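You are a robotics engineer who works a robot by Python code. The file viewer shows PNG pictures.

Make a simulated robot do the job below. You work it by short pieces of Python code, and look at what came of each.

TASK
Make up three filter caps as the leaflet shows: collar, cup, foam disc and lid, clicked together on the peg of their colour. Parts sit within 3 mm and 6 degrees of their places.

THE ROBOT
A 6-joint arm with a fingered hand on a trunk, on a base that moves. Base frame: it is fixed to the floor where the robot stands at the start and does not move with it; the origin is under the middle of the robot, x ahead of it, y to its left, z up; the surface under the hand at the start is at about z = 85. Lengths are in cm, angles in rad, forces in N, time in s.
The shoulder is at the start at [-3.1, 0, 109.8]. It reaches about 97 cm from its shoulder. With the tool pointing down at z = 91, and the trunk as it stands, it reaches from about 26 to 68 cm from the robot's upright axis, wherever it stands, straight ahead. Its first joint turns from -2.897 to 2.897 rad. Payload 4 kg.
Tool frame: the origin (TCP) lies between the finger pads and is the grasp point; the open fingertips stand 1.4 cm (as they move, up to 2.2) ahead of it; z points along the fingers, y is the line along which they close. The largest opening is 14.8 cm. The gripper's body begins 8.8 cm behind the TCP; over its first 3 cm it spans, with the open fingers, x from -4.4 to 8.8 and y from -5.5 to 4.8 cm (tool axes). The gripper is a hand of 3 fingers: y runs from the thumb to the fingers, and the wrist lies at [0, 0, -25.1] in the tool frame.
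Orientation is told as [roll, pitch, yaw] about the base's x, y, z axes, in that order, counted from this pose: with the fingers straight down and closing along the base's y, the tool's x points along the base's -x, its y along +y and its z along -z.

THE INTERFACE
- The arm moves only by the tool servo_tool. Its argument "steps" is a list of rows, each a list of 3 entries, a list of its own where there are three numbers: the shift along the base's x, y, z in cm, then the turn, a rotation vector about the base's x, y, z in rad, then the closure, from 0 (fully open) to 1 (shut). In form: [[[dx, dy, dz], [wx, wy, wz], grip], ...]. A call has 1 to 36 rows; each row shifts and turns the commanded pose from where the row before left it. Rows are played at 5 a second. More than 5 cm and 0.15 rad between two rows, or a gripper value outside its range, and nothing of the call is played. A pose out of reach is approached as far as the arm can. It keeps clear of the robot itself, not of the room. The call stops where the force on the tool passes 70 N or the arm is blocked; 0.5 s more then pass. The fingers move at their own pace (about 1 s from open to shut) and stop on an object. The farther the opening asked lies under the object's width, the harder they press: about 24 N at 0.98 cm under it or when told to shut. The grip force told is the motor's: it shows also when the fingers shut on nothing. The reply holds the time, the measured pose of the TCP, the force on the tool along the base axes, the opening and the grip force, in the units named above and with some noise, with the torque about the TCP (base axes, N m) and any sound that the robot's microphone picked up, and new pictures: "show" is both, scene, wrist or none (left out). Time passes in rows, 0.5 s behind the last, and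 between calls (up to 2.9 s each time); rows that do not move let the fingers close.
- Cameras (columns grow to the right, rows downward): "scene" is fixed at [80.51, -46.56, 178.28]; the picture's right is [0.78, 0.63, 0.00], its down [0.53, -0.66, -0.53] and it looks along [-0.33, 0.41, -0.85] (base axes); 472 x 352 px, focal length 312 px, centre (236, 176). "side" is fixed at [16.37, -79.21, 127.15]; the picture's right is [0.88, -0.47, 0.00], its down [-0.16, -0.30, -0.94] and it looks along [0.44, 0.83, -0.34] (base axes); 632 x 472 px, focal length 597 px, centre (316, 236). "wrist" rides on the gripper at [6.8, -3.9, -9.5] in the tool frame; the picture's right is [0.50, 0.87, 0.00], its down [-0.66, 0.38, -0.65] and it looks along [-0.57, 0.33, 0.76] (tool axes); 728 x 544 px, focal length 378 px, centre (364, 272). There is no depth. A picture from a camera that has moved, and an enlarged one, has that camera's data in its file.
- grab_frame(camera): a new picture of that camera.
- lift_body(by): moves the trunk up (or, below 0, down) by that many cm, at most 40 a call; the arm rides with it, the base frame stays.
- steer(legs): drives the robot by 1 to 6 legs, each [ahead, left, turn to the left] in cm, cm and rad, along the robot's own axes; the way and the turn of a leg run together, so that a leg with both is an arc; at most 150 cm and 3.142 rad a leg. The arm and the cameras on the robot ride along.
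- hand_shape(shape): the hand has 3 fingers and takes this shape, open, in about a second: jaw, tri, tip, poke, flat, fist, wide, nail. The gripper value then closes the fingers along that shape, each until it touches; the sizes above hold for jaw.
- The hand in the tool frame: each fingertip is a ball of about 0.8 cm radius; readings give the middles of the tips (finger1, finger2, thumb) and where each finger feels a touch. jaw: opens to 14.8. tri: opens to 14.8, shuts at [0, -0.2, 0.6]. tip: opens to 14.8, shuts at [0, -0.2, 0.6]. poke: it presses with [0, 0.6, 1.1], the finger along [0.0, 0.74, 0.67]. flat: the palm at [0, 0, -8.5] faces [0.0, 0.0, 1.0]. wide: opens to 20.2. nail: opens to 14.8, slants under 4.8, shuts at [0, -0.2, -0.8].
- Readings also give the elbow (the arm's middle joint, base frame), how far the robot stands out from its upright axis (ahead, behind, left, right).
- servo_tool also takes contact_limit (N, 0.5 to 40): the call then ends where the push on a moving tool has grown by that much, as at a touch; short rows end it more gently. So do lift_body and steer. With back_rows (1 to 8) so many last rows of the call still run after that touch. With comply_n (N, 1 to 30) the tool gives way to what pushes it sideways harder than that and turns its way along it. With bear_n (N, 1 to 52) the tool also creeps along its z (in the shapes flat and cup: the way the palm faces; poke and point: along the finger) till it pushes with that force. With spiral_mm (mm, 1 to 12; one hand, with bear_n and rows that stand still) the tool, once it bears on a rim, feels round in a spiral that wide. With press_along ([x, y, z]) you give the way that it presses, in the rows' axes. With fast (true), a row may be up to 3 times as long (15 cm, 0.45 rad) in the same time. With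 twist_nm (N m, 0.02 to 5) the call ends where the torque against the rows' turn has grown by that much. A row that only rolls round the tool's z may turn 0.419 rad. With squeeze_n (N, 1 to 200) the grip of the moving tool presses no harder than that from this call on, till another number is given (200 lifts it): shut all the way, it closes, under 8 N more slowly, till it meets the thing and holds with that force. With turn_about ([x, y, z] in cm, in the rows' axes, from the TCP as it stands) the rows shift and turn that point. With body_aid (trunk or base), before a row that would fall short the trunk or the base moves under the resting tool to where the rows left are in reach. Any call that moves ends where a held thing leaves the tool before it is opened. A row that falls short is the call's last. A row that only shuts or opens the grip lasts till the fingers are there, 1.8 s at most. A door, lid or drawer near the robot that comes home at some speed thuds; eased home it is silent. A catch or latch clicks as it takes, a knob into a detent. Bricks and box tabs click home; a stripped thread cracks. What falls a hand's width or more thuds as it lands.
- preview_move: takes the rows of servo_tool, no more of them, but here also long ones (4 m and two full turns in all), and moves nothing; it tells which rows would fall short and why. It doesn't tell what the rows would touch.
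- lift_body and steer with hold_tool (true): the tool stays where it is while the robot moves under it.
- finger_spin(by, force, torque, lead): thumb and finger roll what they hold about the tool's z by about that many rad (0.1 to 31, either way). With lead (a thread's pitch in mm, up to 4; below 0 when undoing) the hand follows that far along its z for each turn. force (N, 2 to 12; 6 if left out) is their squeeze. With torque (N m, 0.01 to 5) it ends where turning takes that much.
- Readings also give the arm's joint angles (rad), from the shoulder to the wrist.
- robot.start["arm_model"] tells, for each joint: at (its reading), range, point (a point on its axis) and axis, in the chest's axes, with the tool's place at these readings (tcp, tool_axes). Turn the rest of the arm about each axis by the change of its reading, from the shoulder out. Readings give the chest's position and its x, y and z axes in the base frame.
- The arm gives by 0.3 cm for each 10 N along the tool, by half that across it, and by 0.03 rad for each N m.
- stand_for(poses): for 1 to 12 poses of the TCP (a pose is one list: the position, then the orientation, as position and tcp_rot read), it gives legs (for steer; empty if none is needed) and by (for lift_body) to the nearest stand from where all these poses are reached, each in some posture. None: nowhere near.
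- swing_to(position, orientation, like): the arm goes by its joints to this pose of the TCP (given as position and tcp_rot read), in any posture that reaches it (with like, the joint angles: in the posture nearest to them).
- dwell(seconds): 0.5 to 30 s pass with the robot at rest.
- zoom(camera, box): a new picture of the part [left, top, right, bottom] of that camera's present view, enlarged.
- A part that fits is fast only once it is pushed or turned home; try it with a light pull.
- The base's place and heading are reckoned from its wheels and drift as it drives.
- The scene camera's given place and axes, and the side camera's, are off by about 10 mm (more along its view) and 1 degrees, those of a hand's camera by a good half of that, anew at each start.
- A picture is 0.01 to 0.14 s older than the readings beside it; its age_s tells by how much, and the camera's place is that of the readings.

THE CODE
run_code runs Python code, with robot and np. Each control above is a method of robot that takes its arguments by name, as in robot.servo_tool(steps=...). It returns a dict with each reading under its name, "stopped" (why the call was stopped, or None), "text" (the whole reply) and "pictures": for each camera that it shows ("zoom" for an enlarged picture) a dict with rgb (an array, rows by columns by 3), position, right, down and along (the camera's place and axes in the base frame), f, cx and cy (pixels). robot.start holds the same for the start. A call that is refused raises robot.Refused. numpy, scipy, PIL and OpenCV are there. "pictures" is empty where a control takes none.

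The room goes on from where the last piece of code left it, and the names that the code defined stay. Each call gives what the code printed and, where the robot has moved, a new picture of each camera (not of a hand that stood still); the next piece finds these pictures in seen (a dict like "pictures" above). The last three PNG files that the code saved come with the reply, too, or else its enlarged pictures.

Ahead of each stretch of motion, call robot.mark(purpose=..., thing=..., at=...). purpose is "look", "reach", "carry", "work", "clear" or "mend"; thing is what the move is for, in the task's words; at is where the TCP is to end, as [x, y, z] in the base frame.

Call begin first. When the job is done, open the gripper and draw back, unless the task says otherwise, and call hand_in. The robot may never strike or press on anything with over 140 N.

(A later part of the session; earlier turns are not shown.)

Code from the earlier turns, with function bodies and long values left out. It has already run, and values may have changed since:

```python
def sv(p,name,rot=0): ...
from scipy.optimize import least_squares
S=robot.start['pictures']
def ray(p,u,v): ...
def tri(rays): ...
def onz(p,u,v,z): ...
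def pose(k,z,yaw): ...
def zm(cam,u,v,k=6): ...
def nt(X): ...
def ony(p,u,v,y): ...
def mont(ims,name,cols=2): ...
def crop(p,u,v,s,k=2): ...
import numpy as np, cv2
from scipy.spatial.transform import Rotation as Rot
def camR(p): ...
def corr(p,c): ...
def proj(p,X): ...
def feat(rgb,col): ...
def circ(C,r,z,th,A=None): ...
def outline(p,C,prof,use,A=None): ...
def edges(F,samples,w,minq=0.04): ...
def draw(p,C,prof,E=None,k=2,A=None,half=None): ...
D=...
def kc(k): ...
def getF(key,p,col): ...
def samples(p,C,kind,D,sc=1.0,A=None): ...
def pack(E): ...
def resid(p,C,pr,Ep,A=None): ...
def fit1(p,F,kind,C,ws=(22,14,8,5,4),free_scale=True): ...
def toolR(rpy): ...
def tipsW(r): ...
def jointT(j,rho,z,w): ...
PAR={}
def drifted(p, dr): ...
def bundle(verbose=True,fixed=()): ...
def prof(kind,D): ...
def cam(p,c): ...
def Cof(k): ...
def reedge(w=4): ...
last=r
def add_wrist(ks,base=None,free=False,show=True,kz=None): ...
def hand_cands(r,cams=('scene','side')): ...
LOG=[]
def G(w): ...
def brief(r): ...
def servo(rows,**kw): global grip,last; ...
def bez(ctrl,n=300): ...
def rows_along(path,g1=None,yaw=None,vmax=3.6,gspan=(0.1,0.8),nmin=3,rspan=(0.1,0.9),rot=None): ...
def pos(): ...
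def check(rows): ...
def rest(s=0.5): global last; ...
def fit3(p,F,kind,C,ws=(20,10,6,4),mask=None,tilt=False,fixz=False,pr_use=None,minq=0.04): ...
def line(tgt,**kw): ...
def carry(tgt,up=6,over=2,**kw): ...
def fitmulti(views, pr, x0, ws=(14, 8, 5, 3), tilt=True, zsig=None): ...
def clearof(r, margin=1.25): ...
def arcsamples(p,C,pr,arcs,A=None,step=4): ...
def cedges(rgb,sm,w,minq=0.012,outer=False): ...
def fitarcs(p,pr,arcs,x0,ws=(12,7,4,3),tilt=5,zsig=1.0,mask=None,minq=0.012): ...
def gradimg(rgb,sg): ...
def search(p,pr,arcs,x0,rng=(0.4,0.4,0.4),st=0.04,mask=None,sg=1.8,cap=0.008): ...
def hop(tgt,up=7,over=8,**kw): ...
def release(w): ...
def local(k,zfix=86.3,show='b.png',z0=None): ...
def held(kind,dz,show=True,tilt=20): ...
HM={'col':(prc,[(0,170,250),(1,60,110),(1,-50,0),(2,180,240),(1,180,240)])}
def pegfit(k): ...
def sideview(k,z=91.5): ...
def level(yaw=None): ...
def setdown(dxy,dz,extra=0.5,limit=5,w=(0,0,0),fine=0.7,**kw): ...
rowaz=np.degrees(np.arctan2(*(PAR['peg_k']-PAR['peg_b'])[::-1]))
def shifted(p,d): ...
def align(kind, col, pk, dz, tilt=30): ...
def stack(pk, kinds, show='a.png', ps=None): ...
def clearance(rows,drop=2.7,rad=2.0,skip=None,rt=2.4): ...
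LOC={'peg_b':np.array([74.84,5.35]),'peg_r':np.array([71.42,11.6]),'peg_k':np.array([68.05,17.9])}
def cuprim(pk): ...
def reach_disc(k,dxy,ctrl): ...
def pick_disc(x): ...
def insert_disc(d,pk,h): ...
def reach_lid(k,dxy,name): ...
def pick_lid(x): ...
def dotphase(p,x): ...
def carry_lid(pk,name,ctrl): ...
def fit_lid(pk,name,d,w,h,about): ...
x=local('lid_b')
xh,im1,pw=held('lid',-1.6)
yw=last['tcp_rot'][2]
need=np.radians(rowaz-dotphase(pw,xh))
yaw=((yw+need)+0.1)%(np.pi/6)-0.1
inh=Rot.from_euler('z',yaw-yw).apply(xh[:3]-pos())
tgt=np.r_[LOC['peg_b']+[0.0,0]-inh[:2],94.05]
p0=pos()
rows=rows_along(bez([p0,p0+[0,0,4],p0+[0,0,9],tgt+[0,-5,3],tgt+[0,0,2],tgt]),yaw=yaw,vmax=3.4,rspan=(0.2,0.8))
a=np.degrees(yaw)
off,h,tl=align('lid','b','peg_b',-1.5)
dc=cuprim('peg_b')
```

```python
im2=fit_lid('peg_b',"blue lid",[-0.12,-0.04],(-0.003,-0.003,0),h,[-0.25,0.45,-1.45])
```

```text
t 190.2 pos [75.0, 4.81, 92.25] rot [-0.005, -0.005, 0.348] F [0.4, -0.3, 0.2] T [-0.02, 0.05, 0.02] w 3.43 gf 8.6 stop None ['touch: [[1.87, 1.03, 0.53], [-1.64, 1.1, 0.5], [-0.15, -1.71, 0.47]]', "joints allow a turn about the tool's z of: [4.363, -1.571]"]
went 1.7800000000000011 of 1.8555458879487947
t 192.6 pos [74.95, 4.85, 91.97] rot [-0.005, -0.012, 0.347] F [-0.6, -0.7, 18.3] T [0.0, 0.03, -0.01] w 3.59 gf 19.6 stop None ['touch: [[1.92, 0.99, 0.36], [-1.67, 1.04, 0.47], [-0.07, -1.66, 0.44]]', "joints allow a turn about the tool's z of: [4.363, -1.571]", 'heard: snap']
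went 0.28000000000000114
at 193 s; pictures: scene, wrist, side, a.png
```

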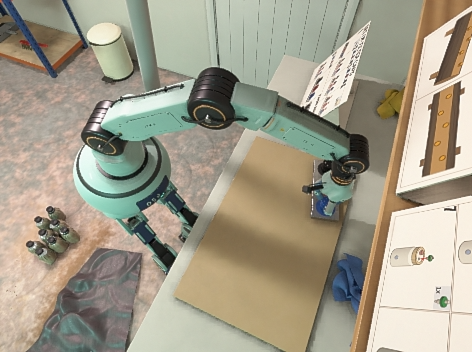

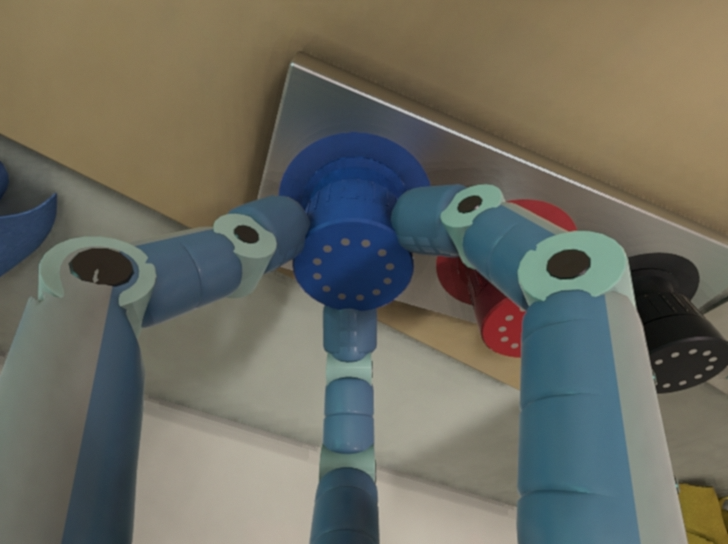

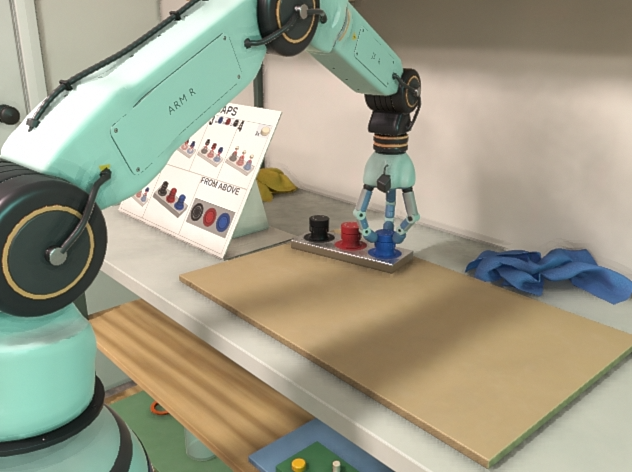

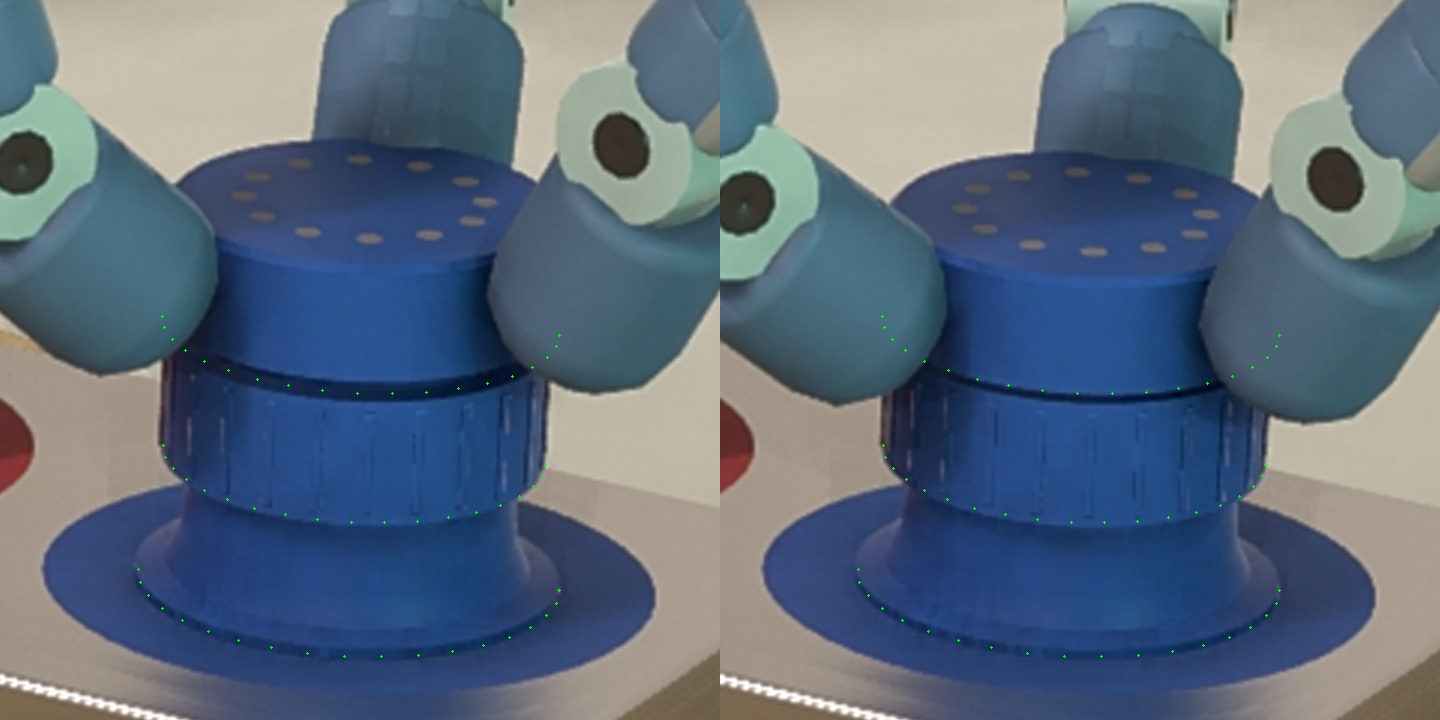

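```python
zs=pos()[2]
r=servo([([0,0,0.32],[0,0,0],1.0)]*4,contact_limit=26)
im3=stack('peg_b',[(2.14,0),(1.93,1.36),(2.0,2.76)]);print(pos()[2]-zs)
mont([im2,im3],'a.png')
```

```text
t 193.8 pos [74.94, 4.74, 92.33] rot [-0.008, -0.005, 0.347] F [0.1, 1.0, 0.7] T [0.08, 0.0, -0.02] w 3.54 gf 20.3 stop None ['touch: [[1.92, 0.94, 0.43], [-1.76, 1.07, 0.51], [0.01, -1.68, 0.51]]', "joints allow a turn about the tool's z of: [4.363, -1.571]"]
0.35999999999999943
at 194 s; pictures: scene, wrist, side, a.png
```

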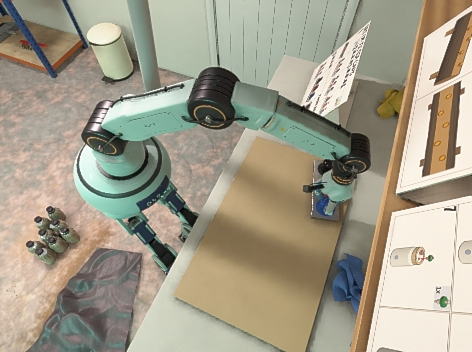

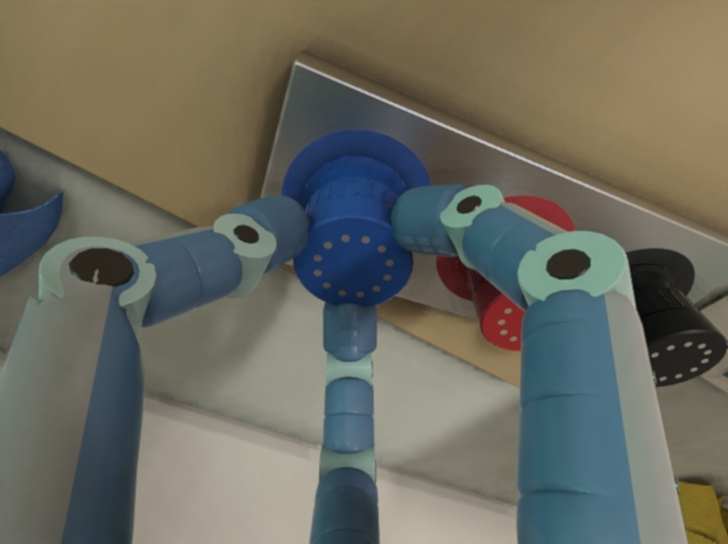

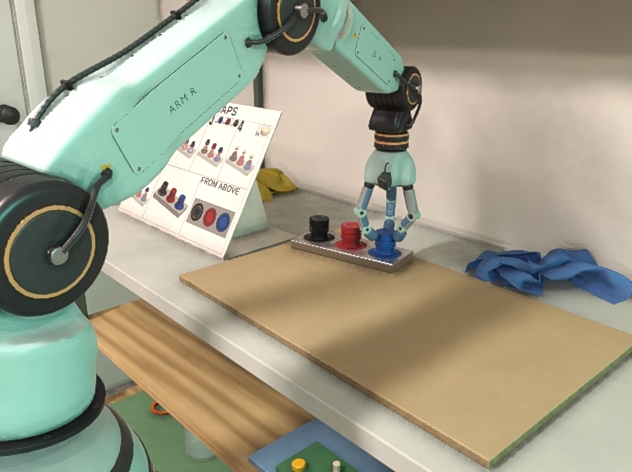

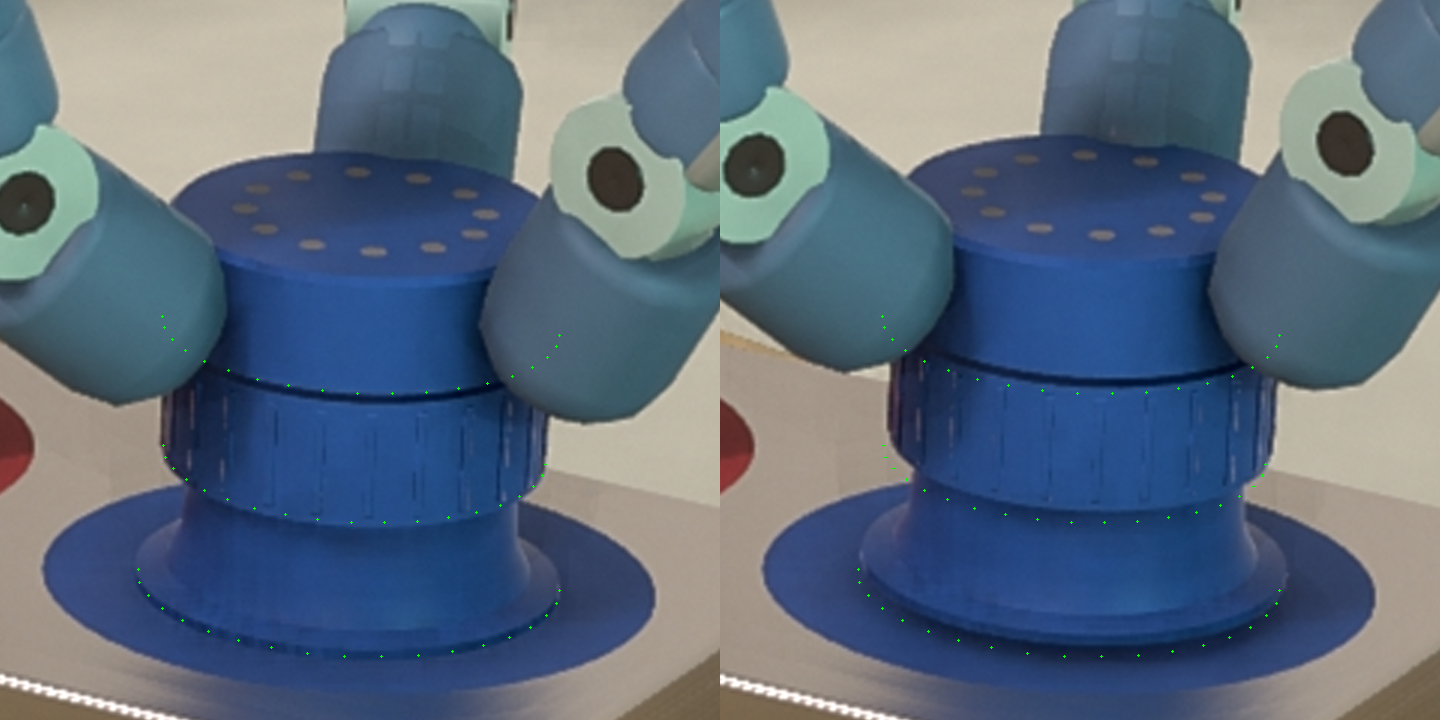

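```python
r=servo([([0,0.03,-0.15],[0,0,0],1.0)]*2,contact_limit=4)
tgt=np.array([59.,-2.,103.])
robot.mark(purpose="clear",thing="blue lid",at=[float(a) for a in tgt])
release(5.8)
p0=pos()
rows=rows_along(bez([p0,p0+[0,0,4],p0+[0,0,6.5],tgt+[5,2,-3],tgt]),vmax=3.2,g1=0.0,gspan=(0.4,1.0))
Q=pos()+np.cumsum([r_[0] for r_ in rows],0);print(Q.round(1));check(rows)
r=servo(rows);rest(1.0)
ims=[]
for pk in ['peg_k','peg_r','peg_b']:
    ims.append(cv2.resize(stack(pk,[(2.14,0),(1.93,1.36),(2.0,2.76)]),(480,480),interpolation=cv2.INTER_AREA))
mont(ims,'a.png',3)
psc=zm('scene',326,186,5);sv(psc,'b.png')
```

```text
t 194.6 pos [74.98, 4.84, 92.11] rot [-0.008, -0.005, 0.347] F [0.3, 0.5, 2.8] T [-0.01, 0.01, 0.01] w 3.54 gf 19.5 stop None ['touch: [[1.93, 1.01, 0.46], [-1.69, 1.09, 0.53], [0.07, -1.66, 0.51]]', "joints allow a turn about the tool's z of: [4.363, -1.571]"]
t 195.9 pos [75.06, 4.8, 92.05] rot [-0.008, -0.005, 0.347] F [0.2, -0.3, -0.3] T [0.02, 0.05, 0.03] w 5.9 gf 0.2 stop None ['mean force: [0.04, -0.24, 1.1]', "joints allow a turn about the tool's z of: [4.363, -1.571]"]
[[ 75.1   4.8  92.6]
 [ 75.    4.8  94. ]
 [ 74.2   4.4  95.9]
 [ 72.4   3.6  97.6]
 [ 69.9   2.6  98.8]
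 [ 67.3   1.5  99.7]
 [ 64.7   0.4 100.6]
 [ 62.5  -0.6 101.4]
 [ 60.6  -1.3 102.2]
 [ 59.4  -1.8 102.8]
 [ 59.   -2.  103. ]]
every row is in reach
t 198.6 pos [58.97, -1.88, 103.0] rot [-0.008, -0.005, 0.347] F [-0.6, -0.3, -0.4] T [0.02, 0.0, 0.03] w 14.67 gf 0.0 stop None ["joints allow a turn about the tool's z of: [4.363, -1.571]"]
t 199.6 pos [58.95, -1.88, 103.02] rot [-0.008, -0.005, 0.347] F [-0.6, 0.2, -0.4] T [-0.01, -0.03, -0.01] w 14.78 gf 0.1 stop None ['mean force: [-0.06, 0.09, 0.13]']
[[7.11, 4.06, 0.61], [-7.08, 4.09, 0.54], [0.08, -8.17, 0.58]]
at 200 s; pictures: scene, wrist, side, a.png, b.png
```

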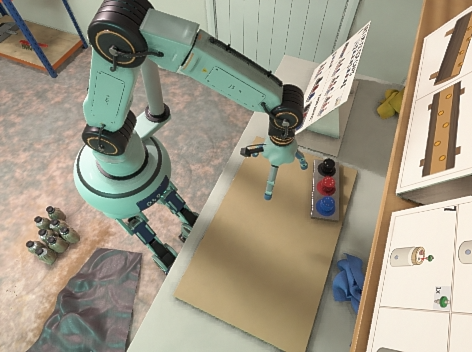

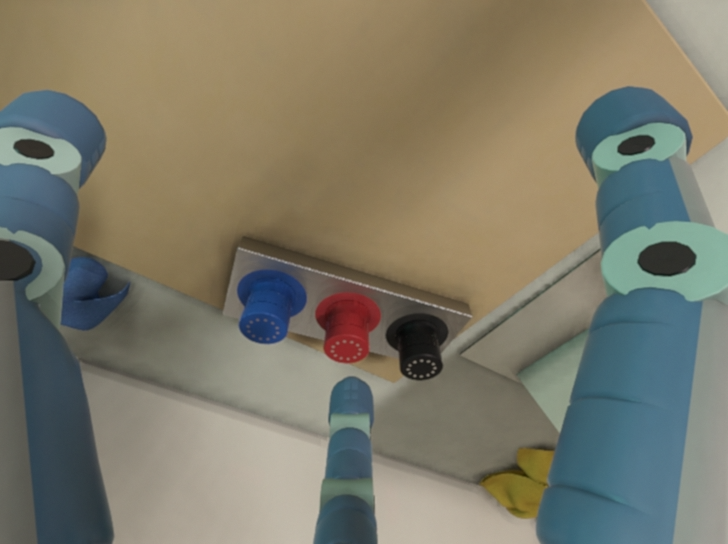

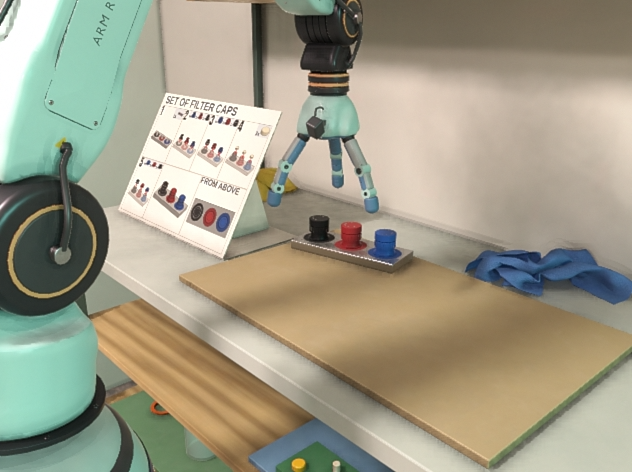

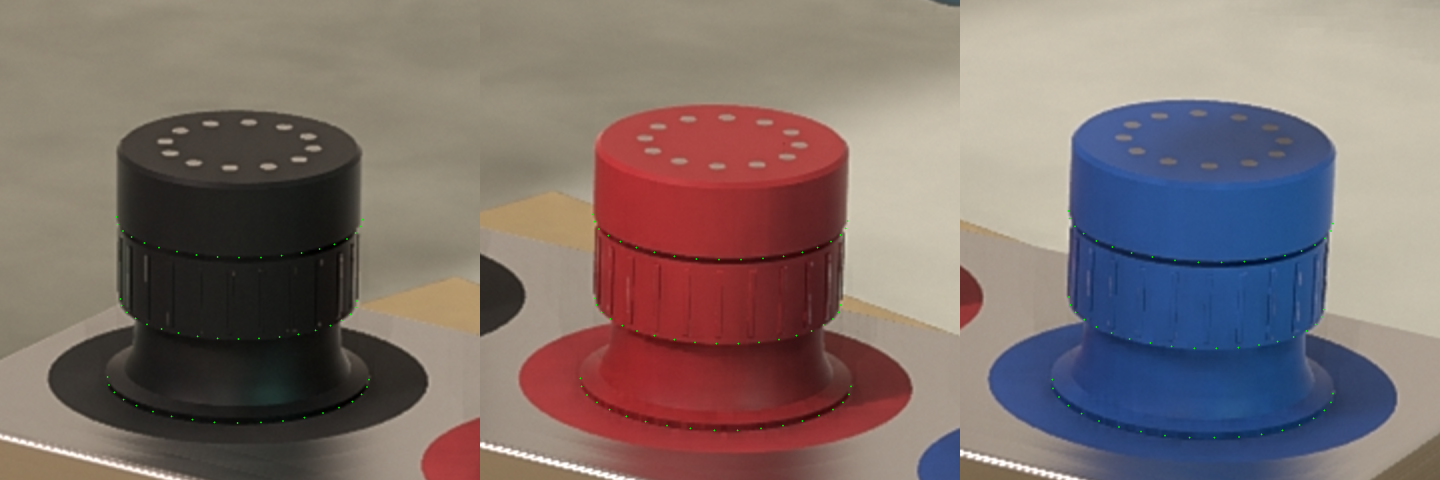

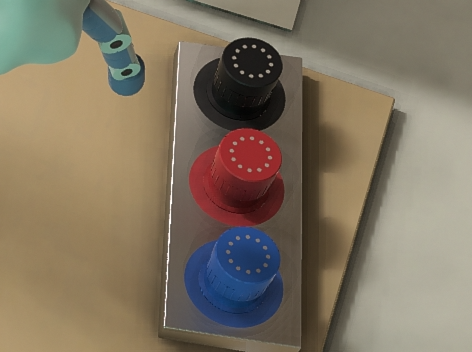

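```python
for pk in ['peg_k','peg_r','peg_b']:
    Cm=Cof(pk);V=[]
    for c_ in ['side','scene']:
        p=cam(zm(c_,*proj(cam(S[c_],c_),Cm+[0,0,4]),6),c_)
        az=np.arctan2(*(p['position']-Cm)[:2][::-1])
        xs,E,m,A=fit3(p,feat(p['rgb'],kc(pk)[1]),'peg',Cm,ws=(5,4,3),fixz=True,mask=lambda e:np.cos(e[1]-az)>-0.1)
        V.append(shifted(p,Cm-xs[:3]))
    top=Cm+[0,0,D['blk']+3.95];ph=np.radians(dotphase(V[1],np.r_[top-[0,0,1.19],0,0]));th=ph+np.arange(12)*np.pi/6
    obs=[]
    for p in V:
        g=p['rgb'][...,0 if pk=='peg_b' else 1].astype(float);uv=proj(p,circ(top,1.2,0,th));o=[]
        for q in uv:
            for it in range(4):
                yy,xx=np.mgrid[int(q[1])-3:int(q[1])+4,int(q[0])-4:int(q[0])+5];w=g[yy,xx];w=np.maximum(w-np.percentile(w,40)-5,0)
                q=np.array([(w*(xx+.5)).sum(),(w*(yy+.5)).sum()])/w.sum()
            o.append(q)
        obs.append(np.array(o))
    f=lambda y:np.concatenate([(proj(p,circ(y[:3],y[6],0,th+y[5],Rot.from_rotvec([y[3],y[4],0]).as_matrix()))-o).ravel() for p,o in zip(V,obs)])
    s=least_squares(f,np.r_[top,0,0,0,1.2],loss='soft_l1');y=s.x
    print(pk,'off axis mm',((y[:2]-Cm[:2])*10).round(1),'top over block cm',round(y[2]-Cm[2]-D['blk'],2),'tilt deg',round(np.degrees(np.hypot(y[3],y[4])),1),'dots vs row deg',round((np.degrees(ph+y[5])-rowaz+15)%30-15,1),'rms px',np.sqrt((s.fun**2).mean()).round(2))
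print('largest force read',max(np.linalg.norm(l[2]['wrist_force']) for l in LOG))
print([ (l[2]['clock'],[t for t in l[2]['text'].split('\n') if t.startswith('heard')]) for l in LOG if 'heard' in l[2]['text']])
```

```text
peg_k off axis mm [-0.5 -0.7] top over block cm 4.04 tilt deg 0.1 dots vs row deg -3.3 rms px 0.06
peg_r off axis mm [-0.2 -0.4] top over block cm 4.04 tilt deg 0.1 dots vs row deg -2.4 rms px 0.08
peg_b off axis mm [-0.4 -0.4] top over block cm 4.03 tilt deg 0.1 dots vs row deg 2.0 rms px 0.06
largest force read 18.32320932587957
[(57.7, ['heard: snap']), (72.9, ['heard: snap']), (88.7, ['heard: snap']), (153.3, ['heard: snap']), (172.1, ['heard: snap']), (192.6, ['heard: snap'])]
at 200 s; pictures: 550_zoom.png, 551_zoom.png, 552_zoom.png
```

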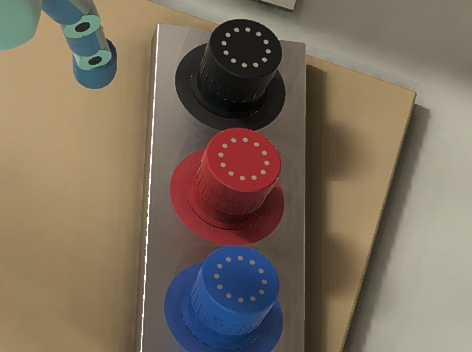

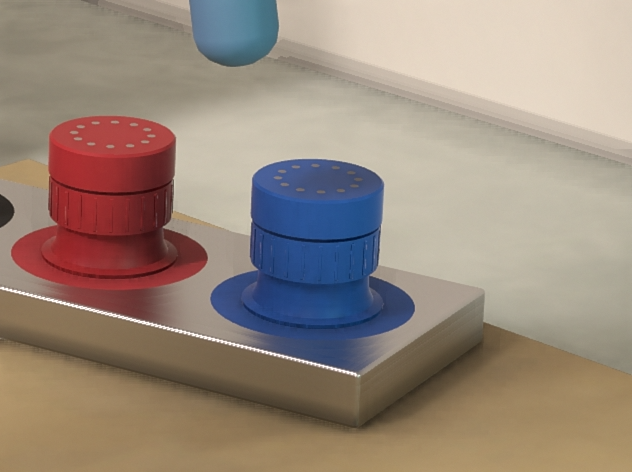

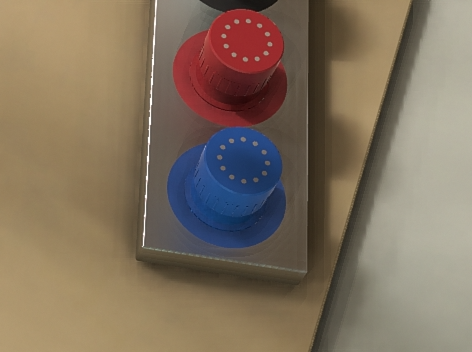

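Request:
hand_in()

```text
Handed in.
```

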